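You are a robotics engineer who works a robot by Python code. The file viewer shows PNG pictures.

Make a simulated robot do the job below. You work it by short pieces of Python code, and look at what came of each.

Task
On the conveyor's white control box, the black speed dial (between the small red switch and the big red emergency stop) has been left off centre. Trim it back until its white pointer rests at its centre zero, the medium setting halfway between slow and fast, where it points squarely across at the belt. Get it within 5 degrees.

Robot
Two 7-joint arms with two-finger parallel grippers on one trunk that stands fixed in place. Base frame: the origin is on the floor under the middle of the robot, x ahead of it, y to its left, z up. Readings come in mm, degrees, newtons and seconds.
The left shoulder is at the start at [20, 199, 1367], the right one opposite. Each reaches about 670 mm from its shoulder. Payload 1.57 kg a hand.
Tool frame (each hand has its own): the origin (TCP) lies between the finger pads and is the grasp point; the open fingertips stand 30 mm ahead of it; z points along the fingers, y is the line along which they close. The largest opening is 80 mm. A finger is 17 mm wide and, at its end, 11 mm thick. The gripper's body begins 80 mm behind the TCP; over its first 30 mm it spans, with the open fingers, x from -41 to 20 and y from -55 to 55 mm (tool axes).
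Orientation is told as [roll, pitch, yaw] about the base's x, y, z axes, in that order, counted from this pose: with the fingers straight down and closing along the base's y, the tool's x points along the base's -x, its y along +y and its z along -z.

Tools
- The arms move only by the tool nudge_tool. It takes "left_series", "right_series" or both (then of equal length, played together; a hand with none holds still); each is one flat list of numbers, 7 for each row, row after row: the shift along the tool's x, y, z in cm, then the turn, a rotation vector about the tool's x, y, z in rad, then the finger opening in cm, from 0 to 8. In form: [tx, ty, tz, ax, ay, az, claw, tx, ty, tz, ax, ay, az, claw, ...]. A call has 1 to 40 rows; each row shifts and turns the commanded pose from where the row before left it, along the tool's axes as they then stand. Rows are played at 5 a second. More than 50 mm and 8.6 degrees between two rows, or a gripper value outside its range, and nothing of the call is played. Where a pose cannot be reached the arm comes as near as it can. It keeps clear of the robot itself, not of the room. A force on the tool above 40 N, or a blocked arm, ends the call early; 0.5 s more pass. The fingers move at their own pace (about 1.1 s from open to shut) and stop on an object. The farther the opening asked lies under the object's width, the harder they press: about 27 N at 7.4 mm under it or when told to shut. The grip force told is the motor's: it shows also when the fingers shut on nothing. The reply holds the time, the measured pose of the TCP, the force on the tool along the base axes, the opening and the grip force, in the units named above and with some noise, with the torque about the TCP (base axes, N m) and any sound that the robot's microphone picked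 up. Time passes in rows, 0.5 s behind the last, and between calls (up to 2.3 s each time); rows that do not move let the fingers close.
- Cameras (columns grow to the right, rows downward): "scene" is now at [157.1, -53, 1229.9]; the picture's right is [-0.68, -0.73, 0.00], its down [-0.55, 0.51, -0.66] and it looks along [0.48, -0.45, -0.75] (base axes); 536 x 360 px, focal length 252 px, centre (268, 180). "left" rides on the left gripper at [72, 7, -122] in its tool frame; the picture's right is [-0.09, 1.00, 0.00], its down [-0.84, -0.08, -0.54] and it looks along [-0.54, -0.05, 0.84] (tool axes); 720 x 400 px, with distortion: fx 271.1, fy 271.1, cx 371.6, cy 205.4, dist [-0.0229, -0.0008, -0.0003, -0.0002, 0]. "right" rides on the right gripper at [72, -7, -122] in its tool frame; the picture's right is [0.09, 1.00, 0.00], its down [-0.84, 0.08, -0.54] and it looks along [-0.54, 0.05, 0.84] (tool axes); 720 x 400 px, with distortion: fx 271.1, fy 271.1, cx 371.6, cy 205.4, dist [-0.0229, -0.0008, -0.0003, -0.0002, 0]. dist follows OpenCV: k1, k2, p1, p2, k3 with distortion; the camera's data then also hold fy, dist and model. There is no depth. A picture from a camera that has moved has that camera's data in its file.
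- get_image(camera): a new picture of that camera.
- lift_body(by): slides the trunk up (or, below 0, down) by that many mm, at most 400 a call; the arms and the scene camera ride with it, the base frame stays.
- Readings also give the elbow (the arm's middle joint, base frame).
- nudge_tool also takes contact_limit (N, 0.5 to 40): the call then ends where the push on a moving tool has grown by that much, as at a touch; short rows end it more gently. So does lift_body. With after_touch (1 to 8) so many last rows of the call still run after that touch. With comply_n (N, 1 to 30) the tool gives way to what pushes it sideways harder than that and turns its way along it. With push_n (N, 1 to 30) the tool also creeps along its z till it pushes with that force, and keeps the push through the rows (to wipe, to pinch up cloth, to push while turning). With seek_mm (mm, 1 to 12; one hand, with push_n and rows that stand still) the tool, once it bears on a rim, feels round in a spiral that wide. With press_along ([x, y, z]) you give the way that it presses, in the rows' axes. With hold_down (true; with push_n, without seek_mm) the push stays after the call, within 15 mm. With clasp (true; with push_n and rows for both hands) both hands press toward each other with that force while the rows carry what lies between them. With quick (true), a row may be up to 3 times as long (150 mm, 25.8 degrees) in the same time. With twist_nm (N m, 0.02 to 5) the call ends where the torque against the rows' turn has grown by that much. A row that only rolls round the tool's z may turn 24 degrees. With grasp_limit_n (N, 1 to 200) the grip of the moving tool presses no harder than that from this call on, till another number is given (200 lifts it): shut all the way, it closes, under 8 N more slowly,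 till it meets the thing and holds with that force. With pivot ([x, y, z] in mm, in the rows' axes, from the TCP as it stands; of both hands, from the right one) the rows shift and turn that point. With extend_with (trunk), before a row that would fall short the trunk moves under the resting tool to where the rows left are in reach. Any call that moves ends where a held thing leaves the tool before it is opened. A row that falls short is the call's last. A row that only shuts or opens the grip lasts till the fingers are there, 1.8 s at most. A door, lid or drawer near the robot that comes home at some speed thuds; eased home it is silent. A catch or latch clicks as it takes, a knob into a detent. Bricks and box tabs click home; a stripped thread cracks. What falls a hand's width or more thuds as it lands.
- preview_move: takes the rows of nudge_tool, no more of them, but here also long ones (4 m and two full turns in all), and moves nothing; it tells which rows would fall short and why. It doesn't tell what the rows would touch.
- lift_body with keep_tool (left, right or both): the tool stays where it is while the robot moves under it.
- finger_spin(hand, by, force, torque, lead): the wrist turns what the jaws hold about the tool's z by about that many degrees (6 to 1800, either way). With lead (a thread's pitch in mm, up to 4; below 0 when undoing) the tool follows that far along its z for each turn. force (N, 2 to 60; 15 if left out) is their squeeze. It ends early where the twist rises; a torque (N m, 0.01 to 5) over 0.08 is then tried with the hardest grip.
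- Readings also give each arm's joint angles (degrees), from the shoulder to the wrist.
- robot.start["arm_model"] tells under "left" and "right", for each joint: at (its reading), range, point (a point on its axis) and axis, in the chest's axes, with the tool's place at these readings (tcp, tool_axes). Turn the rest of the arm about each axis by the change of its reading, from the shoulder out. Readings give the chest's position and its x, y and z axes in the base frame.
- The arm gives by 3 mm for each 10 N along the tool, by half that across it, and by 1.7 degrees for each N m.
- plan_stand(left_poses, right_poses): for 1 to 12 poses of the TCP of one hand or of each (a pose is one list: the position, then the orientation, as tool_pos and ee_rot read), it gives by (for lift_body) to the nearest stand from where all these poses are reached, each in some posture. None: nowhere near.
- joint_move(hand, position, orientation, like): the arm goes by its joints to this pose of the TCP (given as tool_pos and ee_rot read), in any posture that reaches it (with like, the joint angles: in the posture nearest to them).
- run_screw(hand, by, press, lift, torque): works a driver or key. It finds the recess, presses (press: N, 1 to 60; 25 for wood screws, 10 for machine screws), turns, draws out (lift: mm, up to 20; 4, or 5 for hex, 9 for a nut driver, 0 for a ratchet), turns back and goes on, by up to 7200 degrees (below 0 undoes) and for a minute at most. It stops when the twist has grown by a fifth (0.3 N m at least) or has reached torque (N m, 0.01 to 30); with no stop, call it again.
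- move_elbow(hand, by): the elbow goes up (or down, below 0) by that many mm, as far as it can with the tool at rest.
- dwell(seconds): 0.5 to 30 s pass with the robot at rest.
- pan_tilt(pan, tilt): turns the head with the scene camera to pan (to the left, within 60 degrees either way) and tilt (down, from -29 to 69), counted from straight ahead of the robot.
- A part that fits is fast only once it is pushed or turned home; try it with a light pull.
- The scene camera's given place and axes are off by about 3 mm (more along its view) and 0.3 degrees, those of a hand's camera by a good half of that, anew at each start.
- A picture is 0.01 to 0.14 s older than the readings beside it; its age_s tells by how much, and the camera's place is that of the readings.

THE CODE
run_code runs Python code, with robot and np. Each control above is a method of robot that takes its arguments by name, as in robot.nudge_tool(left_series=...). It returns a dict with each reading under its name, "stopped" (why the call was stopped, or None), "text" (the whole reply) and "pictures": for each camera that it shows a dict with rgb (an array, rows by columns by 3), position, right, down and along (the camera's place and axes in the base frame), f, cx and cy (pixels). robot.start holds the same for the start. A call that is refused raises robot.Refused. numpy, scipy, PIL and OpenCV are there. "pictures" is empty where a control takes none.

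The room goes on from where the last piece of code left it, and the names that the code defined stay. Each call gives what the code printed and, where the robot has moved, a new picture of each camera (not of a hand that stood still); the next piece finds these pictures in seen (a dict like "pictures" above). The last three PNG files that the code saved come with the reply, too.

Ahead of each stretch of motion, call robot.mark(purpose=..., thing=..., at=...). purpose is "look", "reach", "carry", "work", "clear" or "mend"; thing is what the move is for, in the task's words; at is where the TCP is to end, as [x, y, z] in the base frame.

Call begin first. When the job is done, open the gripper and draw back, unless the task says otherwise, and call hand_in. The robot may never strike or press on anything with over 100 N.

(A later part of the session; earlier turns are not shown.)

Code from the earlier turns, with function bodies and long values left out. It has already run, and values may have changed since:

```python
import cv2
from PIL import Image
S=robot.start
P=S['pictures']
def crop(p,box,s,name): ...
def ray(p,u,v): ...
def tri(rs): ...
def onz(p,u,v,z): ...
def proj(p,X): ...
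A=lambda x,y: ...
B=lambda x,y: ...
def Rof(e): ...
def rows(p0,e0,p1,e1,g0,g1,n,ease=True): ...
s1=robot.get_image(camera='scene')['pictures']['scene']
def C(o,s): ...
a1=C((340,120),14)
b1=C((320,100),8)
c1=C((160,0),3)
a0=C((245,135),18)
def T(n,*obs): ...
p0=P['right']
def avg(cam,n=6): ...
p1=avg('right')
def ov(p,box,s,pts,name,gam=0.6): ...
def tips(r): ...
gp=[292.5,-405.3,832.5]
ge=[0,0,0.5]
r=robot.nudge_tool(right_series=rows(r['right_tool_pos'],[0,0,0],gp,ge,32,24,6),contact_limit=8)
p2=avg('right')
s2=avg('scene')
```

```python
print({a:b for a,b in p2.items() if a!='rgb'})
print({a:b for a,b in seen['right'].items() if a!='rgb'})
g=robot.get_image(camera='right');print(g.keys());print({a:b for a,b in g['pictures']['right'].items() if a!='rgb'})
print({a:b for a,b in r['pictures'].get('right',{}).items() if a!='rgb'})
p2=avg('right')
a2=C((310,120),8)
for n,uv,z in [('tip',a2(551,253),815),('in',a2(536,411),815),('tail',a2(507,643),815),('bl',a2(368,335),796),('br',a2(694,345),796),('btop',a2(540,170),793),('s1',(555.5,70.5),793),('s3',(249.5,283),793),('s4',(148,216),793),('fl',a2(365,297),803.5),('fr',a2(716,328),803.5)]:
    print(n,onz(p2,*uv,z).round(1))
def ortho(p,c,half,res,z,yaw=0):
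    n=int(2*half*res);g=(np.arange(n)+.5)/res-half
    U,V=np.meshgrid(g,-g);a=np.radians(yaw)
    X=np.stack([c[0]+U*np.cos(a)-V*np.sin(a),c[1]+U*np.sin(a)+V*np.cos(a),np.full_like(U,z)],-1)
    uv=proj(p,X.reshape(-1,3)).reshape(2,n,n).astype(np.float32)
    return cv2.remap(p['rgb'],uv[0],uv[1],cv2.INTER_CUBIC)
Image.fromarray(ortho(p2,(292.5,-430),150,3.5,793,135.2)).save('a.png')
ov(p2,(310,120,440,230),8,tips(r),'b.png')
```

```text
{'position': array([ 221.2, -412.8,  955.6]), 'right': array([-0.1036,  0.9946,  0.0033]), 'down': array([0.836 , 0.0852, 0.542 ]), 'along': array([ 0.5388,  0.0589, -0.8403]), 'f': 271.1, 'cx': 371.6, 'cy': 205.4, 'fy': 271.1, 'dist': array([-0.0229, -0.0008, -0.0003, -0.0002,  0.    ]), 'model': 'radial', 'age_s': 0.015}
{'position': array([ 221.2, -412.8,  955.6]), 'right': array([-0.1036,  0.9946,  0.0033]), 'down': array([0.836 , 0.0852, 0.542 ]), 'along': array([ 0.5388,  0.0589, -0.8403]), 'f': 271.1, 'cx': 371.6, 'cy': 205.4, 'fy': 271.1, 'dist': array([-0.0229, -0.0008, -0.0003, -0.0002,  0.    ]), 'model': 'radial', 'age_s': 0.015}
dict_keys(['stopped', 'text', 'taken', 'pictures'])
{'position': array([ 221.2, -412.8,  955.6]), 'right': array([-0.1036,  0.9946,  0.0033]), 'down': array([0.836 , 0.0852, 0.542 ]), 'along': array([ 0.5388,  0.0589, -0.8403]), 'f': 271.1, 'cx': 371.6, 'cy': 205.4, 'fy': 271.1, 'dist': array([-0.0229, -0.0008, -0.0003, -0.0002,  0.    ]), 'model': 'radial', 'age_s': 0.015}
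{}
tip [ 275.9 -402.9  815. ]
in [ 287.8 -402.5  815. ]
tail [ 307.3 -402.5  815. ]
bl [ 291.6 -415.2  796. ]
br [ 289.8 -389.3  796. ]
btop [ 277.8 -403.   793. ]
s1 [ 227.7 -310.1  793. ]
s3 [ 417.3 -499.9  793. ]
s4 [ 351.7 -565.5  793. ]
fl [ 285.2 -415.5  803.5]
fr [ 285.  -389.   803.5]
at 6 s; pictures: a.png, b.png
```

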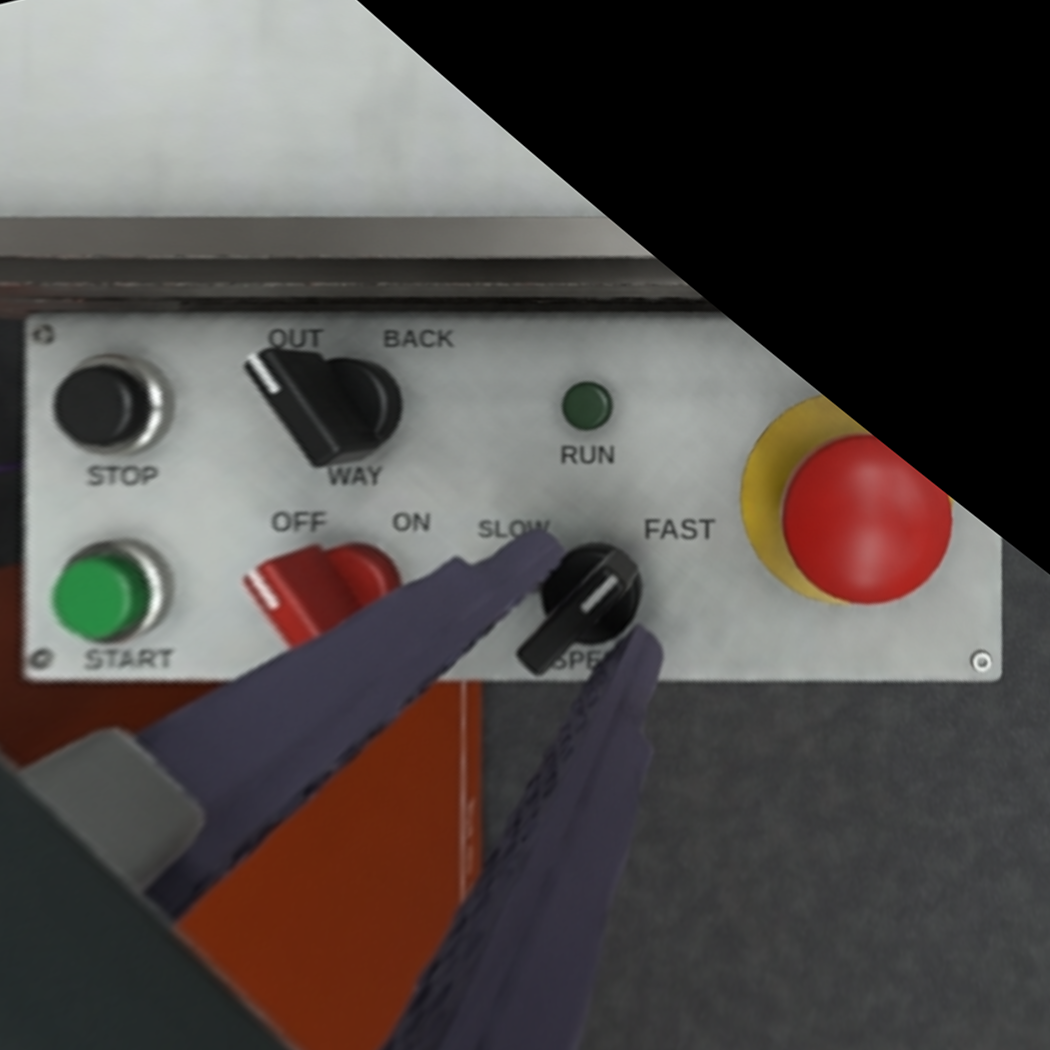

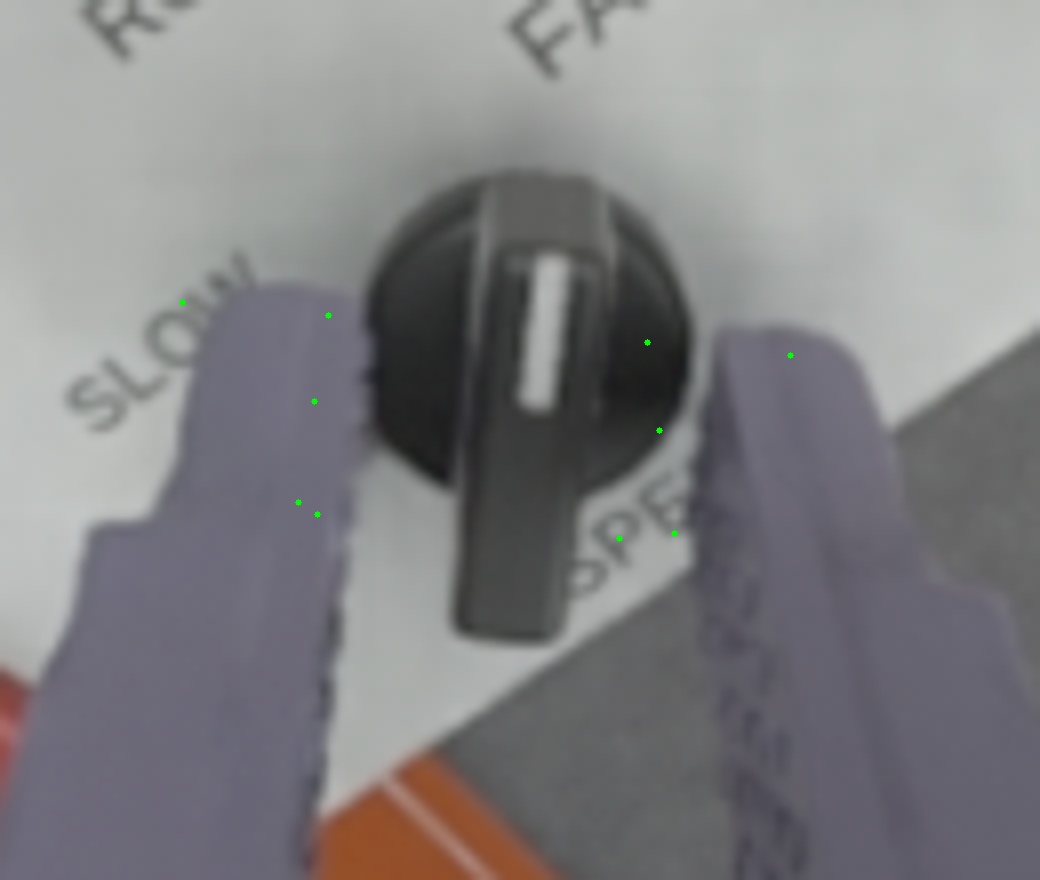

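```python
robot.mark(purpose="work",thing="black speed dial",at=[293,-406.3,832.8])
rw=rows([0,0,0],ge,[-2.2,-0.2,-0.8],ge,0,0,2,ease=False)+[0,0,0,0,0,0,0]*5
r=robot.nudge_tool(right_series=rw,grasp_limit_n=15);print(r['text'])
p3=avg('right')
ov(p3,(310,120,440,230),8,[],'a.png')
```

```text
time: 8.3
left_tool_pos: [397.3, 294.8, 981.0]
left_ee_rot: [0.0, 0.0, 0.0]
left_wrist_force: [0.7, 0.4, 0.3]
left_mean force: [0.01, 0.02, 0.03]
left_torque: [0.01, -0.04, -0.01]
left_opening: 79.7
left_grasp_force: 0.1
left_joint angles: [61.6, 47.1, -61.5, 75.1, 70.0, -91.5, 22.9]
left_elbow: [183.4, 358.5, 1194.9]
right_tool_pos: [293.0, -407.5, 833.4]
right_ee_rot: [0.1, 0.0, 0.6]
right_wrist_force: [0.4, 0.5, 0.0]
right_mean force: [0.1, 0.08, 0.21]
right_torque: [0.07, 0.05, 0.0]
right_opening: 8.9
right_grasp_force: 16.2
right_joint angles: [14.1, 47.5, -18.3, 68.1, 51.2, -76.2, -5.3]
right_elbow: [85.2, -373.1, 1112.7]
right joints allow a turn about the tool's z of: [240.0, -170.0]
trunk travel left (down, up): [-642.0, 598.0]
chest position: [0.5, -0.1, 1267.6]
chest axes: [[1.0, 0.0, 0.0], [0.0, 1.0, 0.0], [0.0, 0.0, 1.0]]
head pan, tilt: [-42.8, 48.9]
at 8 s; pictures: scene, right, a.png
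```

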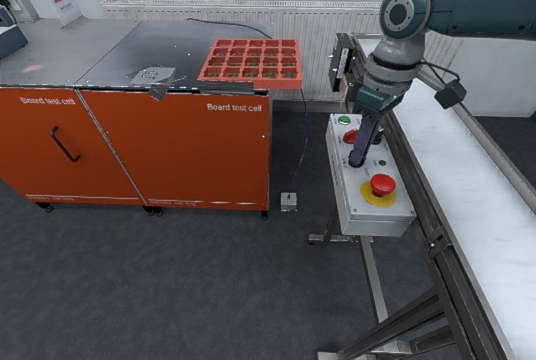

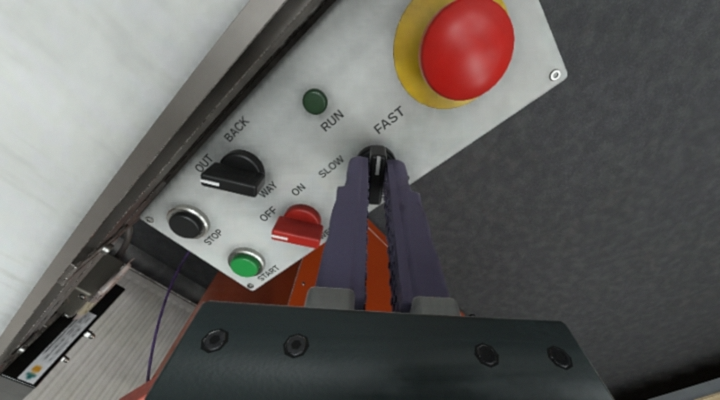

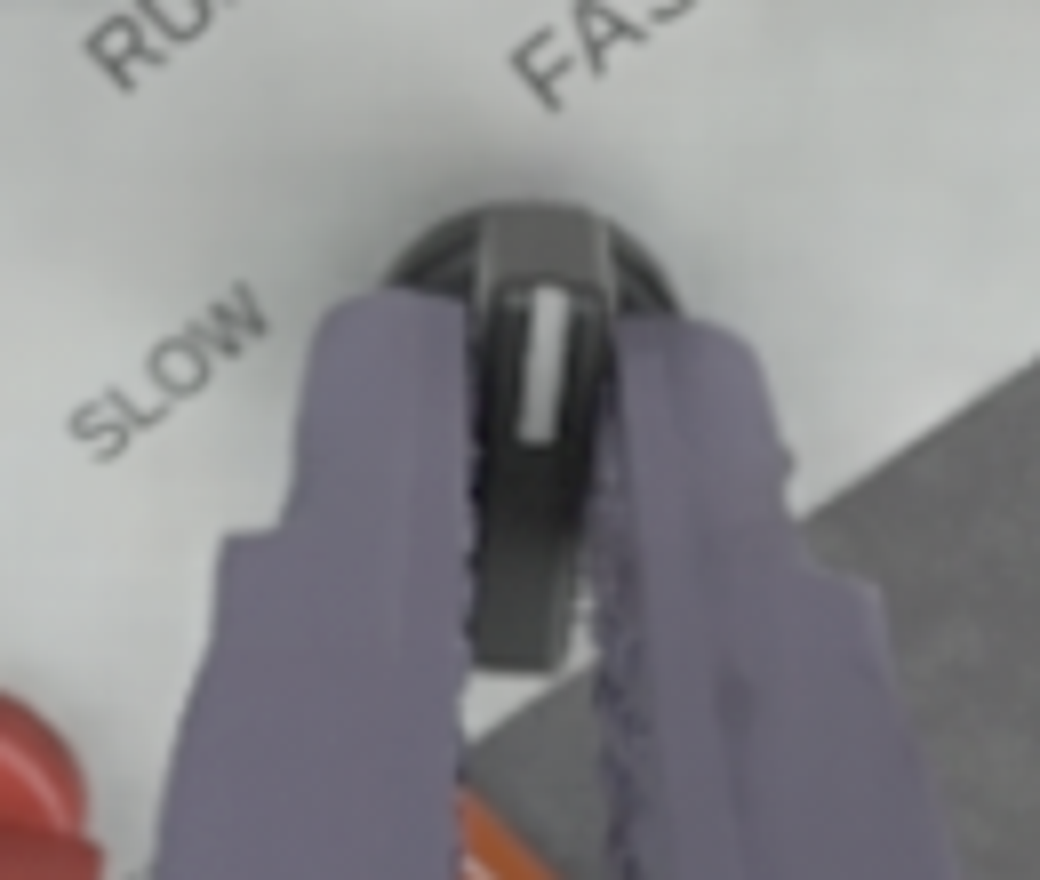

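```python
robot.mark(purpose="work",thing="black speed dial",at=[293,-407,833])
r=robot.nudge_tool(right_series=rows([0,0,0],ge,[0,0,0],[0,0,45.0],0,0,11)+[0.]*14,twist_nm=0.6);print(r['text'])
p4=avg('right')
ov(p4,(310,120,440,230),8,[],'a.png')
Image.fromarray(ortho(p4,(292.5,-430),150,3.5,793,135.2)).save('b.png')
```

```text
time: 11.0
left_tool_pos: [397.2, 295.4, 979.7]
left_ee_rot: [0.0, 0.0, 0.0]
left_wrist_force: [-0.2, 0.1, -0.1]
left_mean force: [-0.25, 0.07, -0.05]
left_torque: [-0.03, 0.01, 0.0]
left_opening: 79.7
left_grasp_force: 0.1
left_joint angles: [61.6, 47.1, -61.5, 75.1, 70.0, -91.5, 22.9]
left_elbow: [183.4, 358.5, 1194.9]
right_tool_pos: [292.9, -408.2, 833.1]
right_ee_rot: [-0.2, -0.2, 45.3]
right_wrist_force: [2.5, -2.8, 0.8]
right_mean force: [2.64, -2.66, 0.47]
right_torque: [0.02, 0.05, -0.05]
right_opening: 8.9
right_grasp_force: 15.7
right_joint angles: [15.9, 50.9, -25.4, 68.2, 55.8, -72.8, -47.4]
right_elbow: [87.1, -377.3, 1120.6]
right joints allow a turn about the tool's z of: [290.0, -130.0]
trunk travel left (down, up): [-642.0, 598.0]
chest position: [0.9, -0.5, 1267.6]
chest axes: [[1.0, 0.0, 0.0006], [0.0, 1.0, -0.0006], [-0.0006, 0.0006, 1.0]]
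head pan, tilt: [-42.8, 48.9]
at 11 s; pictures: scene, right, a.png, b.png
```

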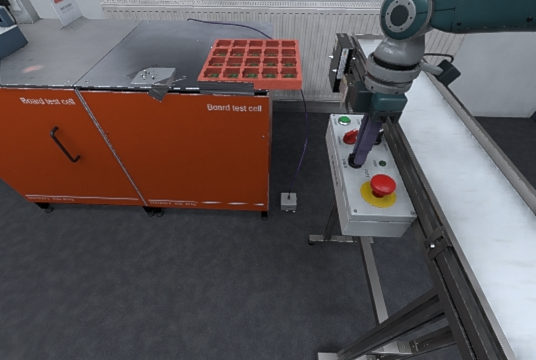

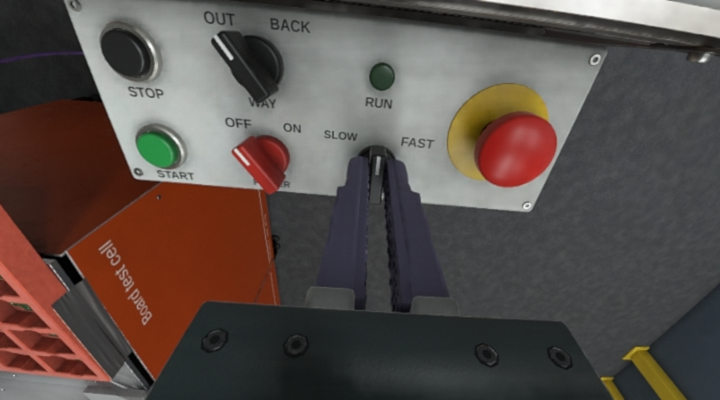

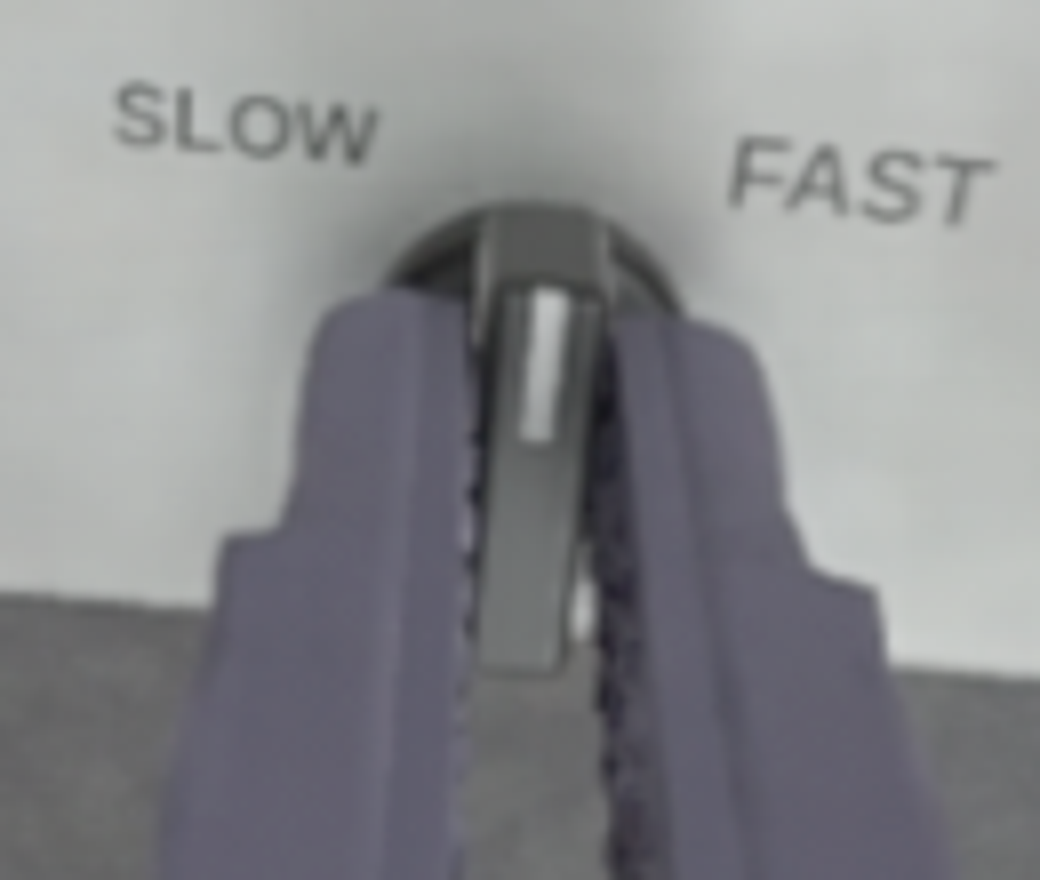

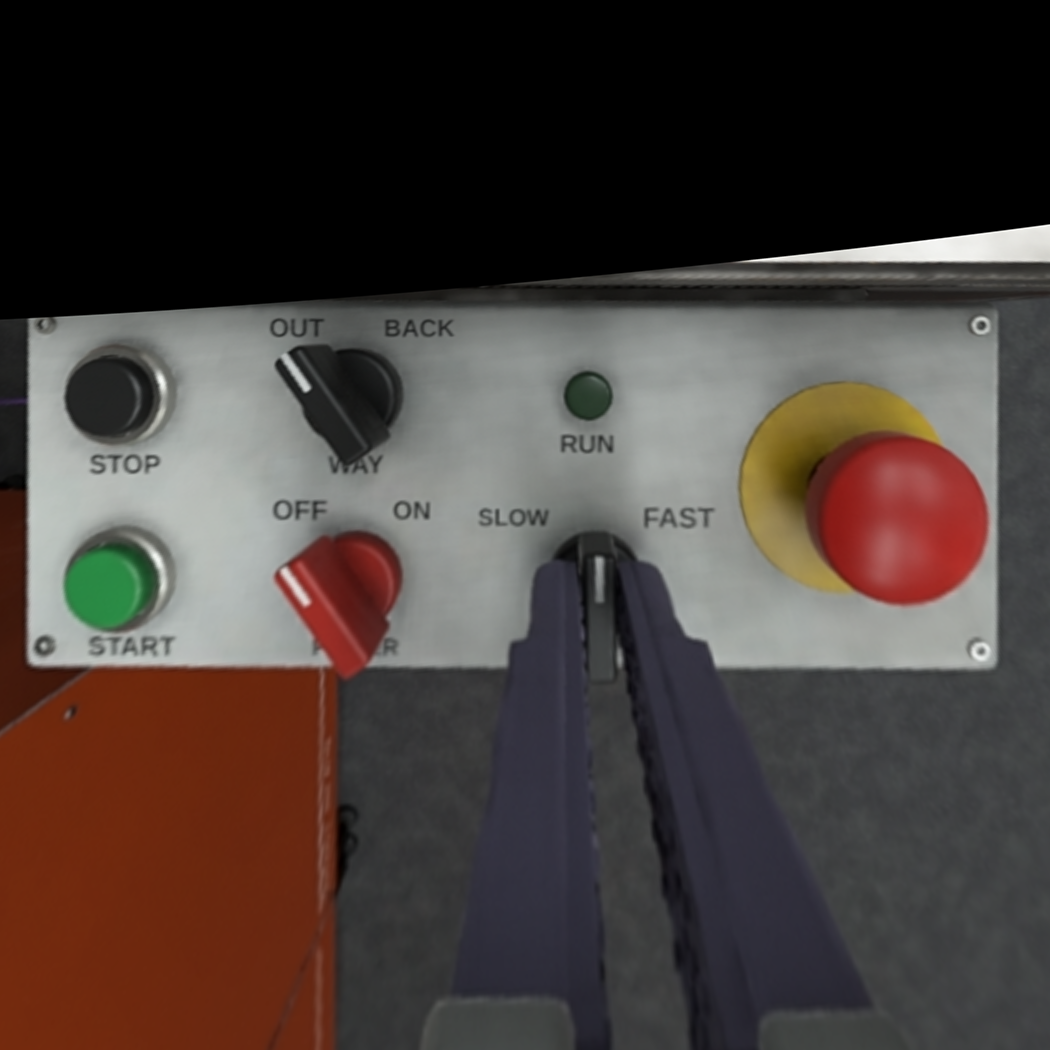

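```python
robot.mark(purpose="clear",thing="black speed dial",at=[293,-408,943])
e=[0,0,45.]
r=robot.nudge_tool(right_series=[0,0,0,0,0,0,3.0]+rows([0,0,0],e,[0,0,110],e,30,50,8));print(r['text'])
p5=avg('right')
Image.fromarray(ortho(p5,(292.5,-430),150,3.5,793,135.2)).save('b.png')
o=ortho(p5,(290,-405),25,16,815,135.2);Image.fromarray(o).save('a.png')
```

```text
time: 13.9
left_tool_pos: [396.7, 295.9, 979.7]
left_ee_rot: [0.0, 0.0, 0.0]
left_wrist_force: [0.3, 0.0, 0.1]
left_torque: [0.01, 0.0, 0.0]
left_opening: 79.7
left_grasp_force: 0.1
left_joint angles: [61.6, 47.1, -61.5, 75.1, 70.0, -91.5, 22.9]
left_elbow: [183.4, 358.5, 1194.9]
right_tool_pos: [293.5, -405.7, 944.2]
right_ee_rot: [-0.1, 0.0, 45.0]
right_wrist_force: [-0.3, 0.3, 0.3]
right_torque: [-0.02, 0.0, -0.01]
right_opening: 50.0
right_grasp_force: 0.0
right_joint angles: [14.4, 65.2, -17.6, 90.9, 66.0, -88.7, -36.8]
right_elbow: [70.0, -414.3, 1172.3]
right joints allow a turn about the tool's z of: [230.0, -130.0]
trunk travel left (down, up): [-642.0, 598.0]
chest position: [0.5, -0.1, 1267.6]
chest axes: [[1.0, 0.0, 0.0], [0.0, 1.0, 0.0], [0.0, 0.0, 1.0]]
head pan, tilt: [-42.8, 48.9]
at 14 s; pictures: scene, right, b.png, a.png
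```

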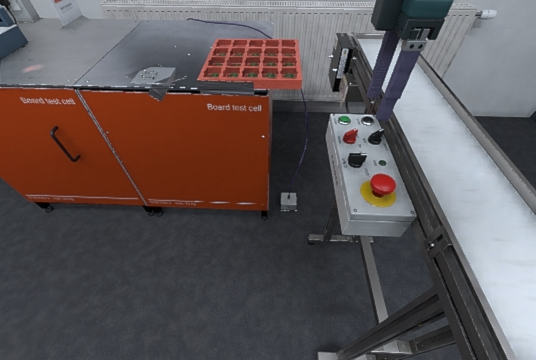

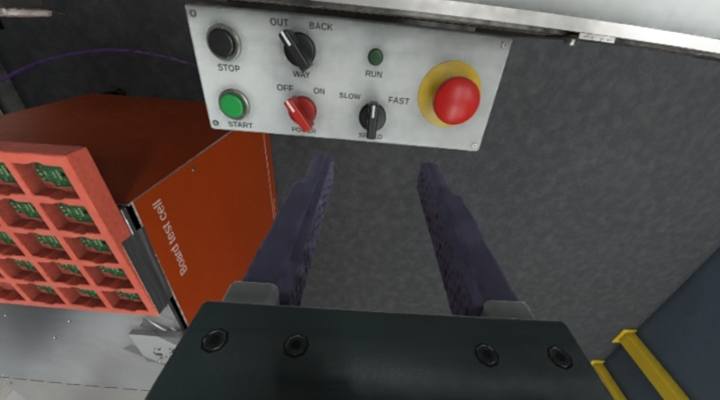

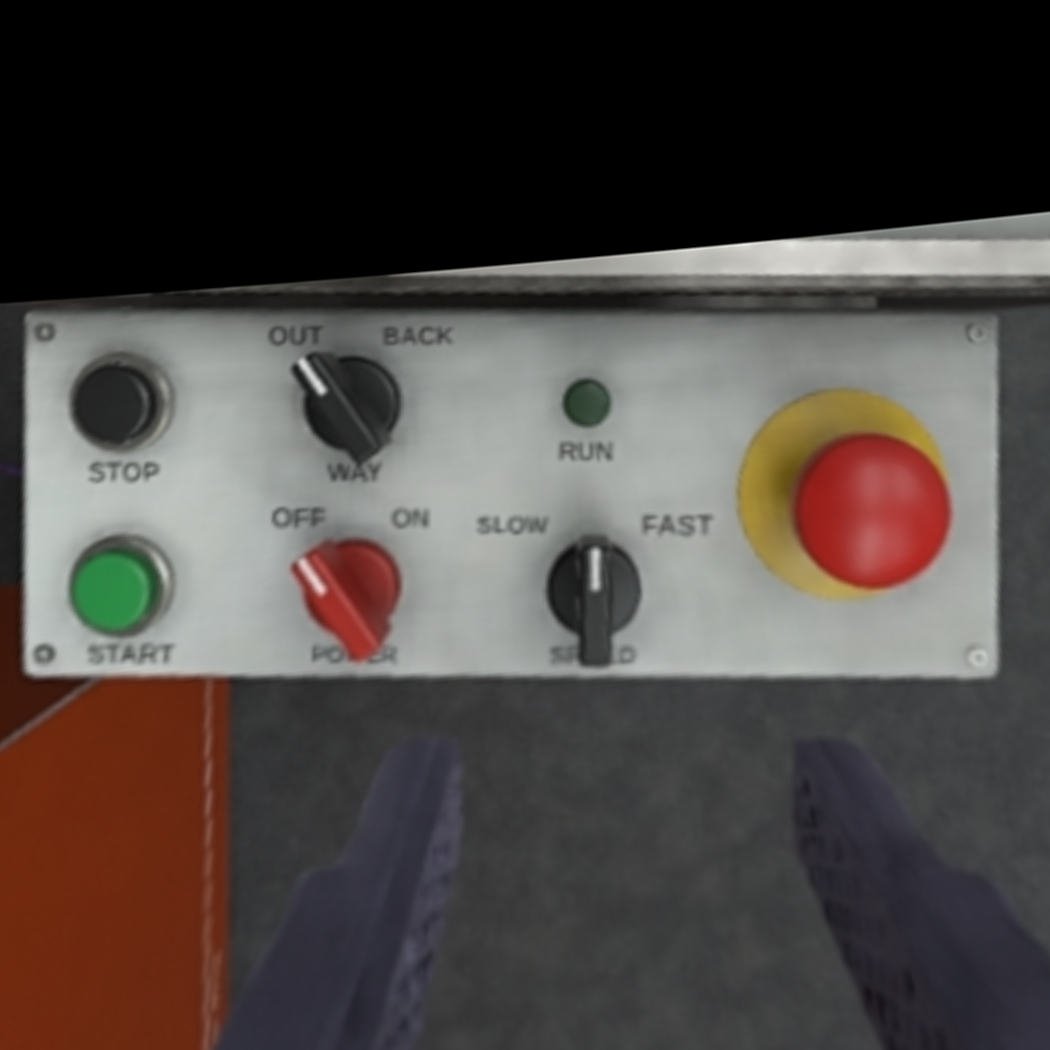

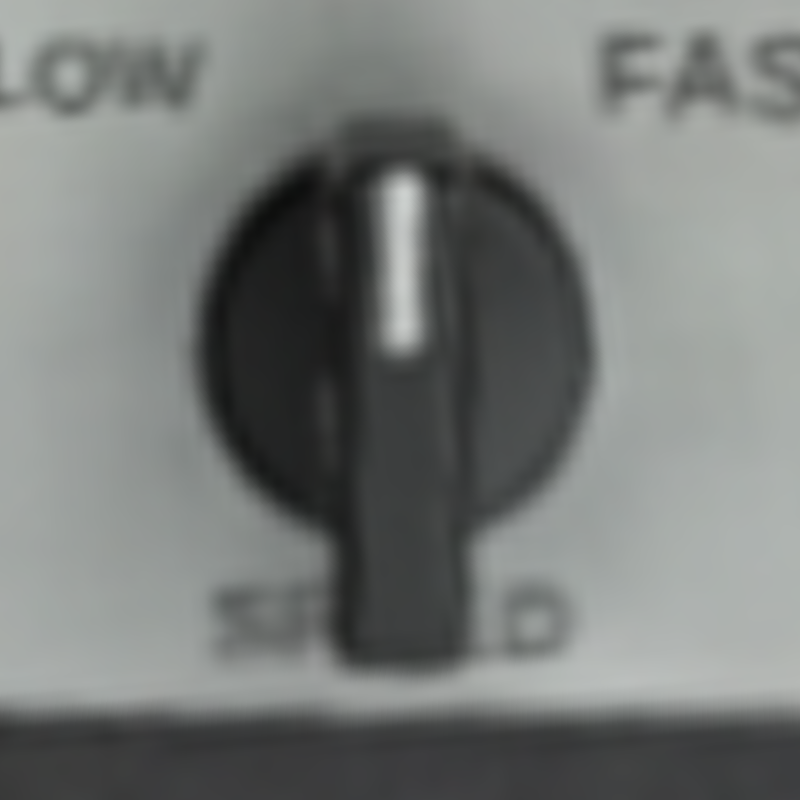

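Request:
hand_in()

```text
Handed in.
```

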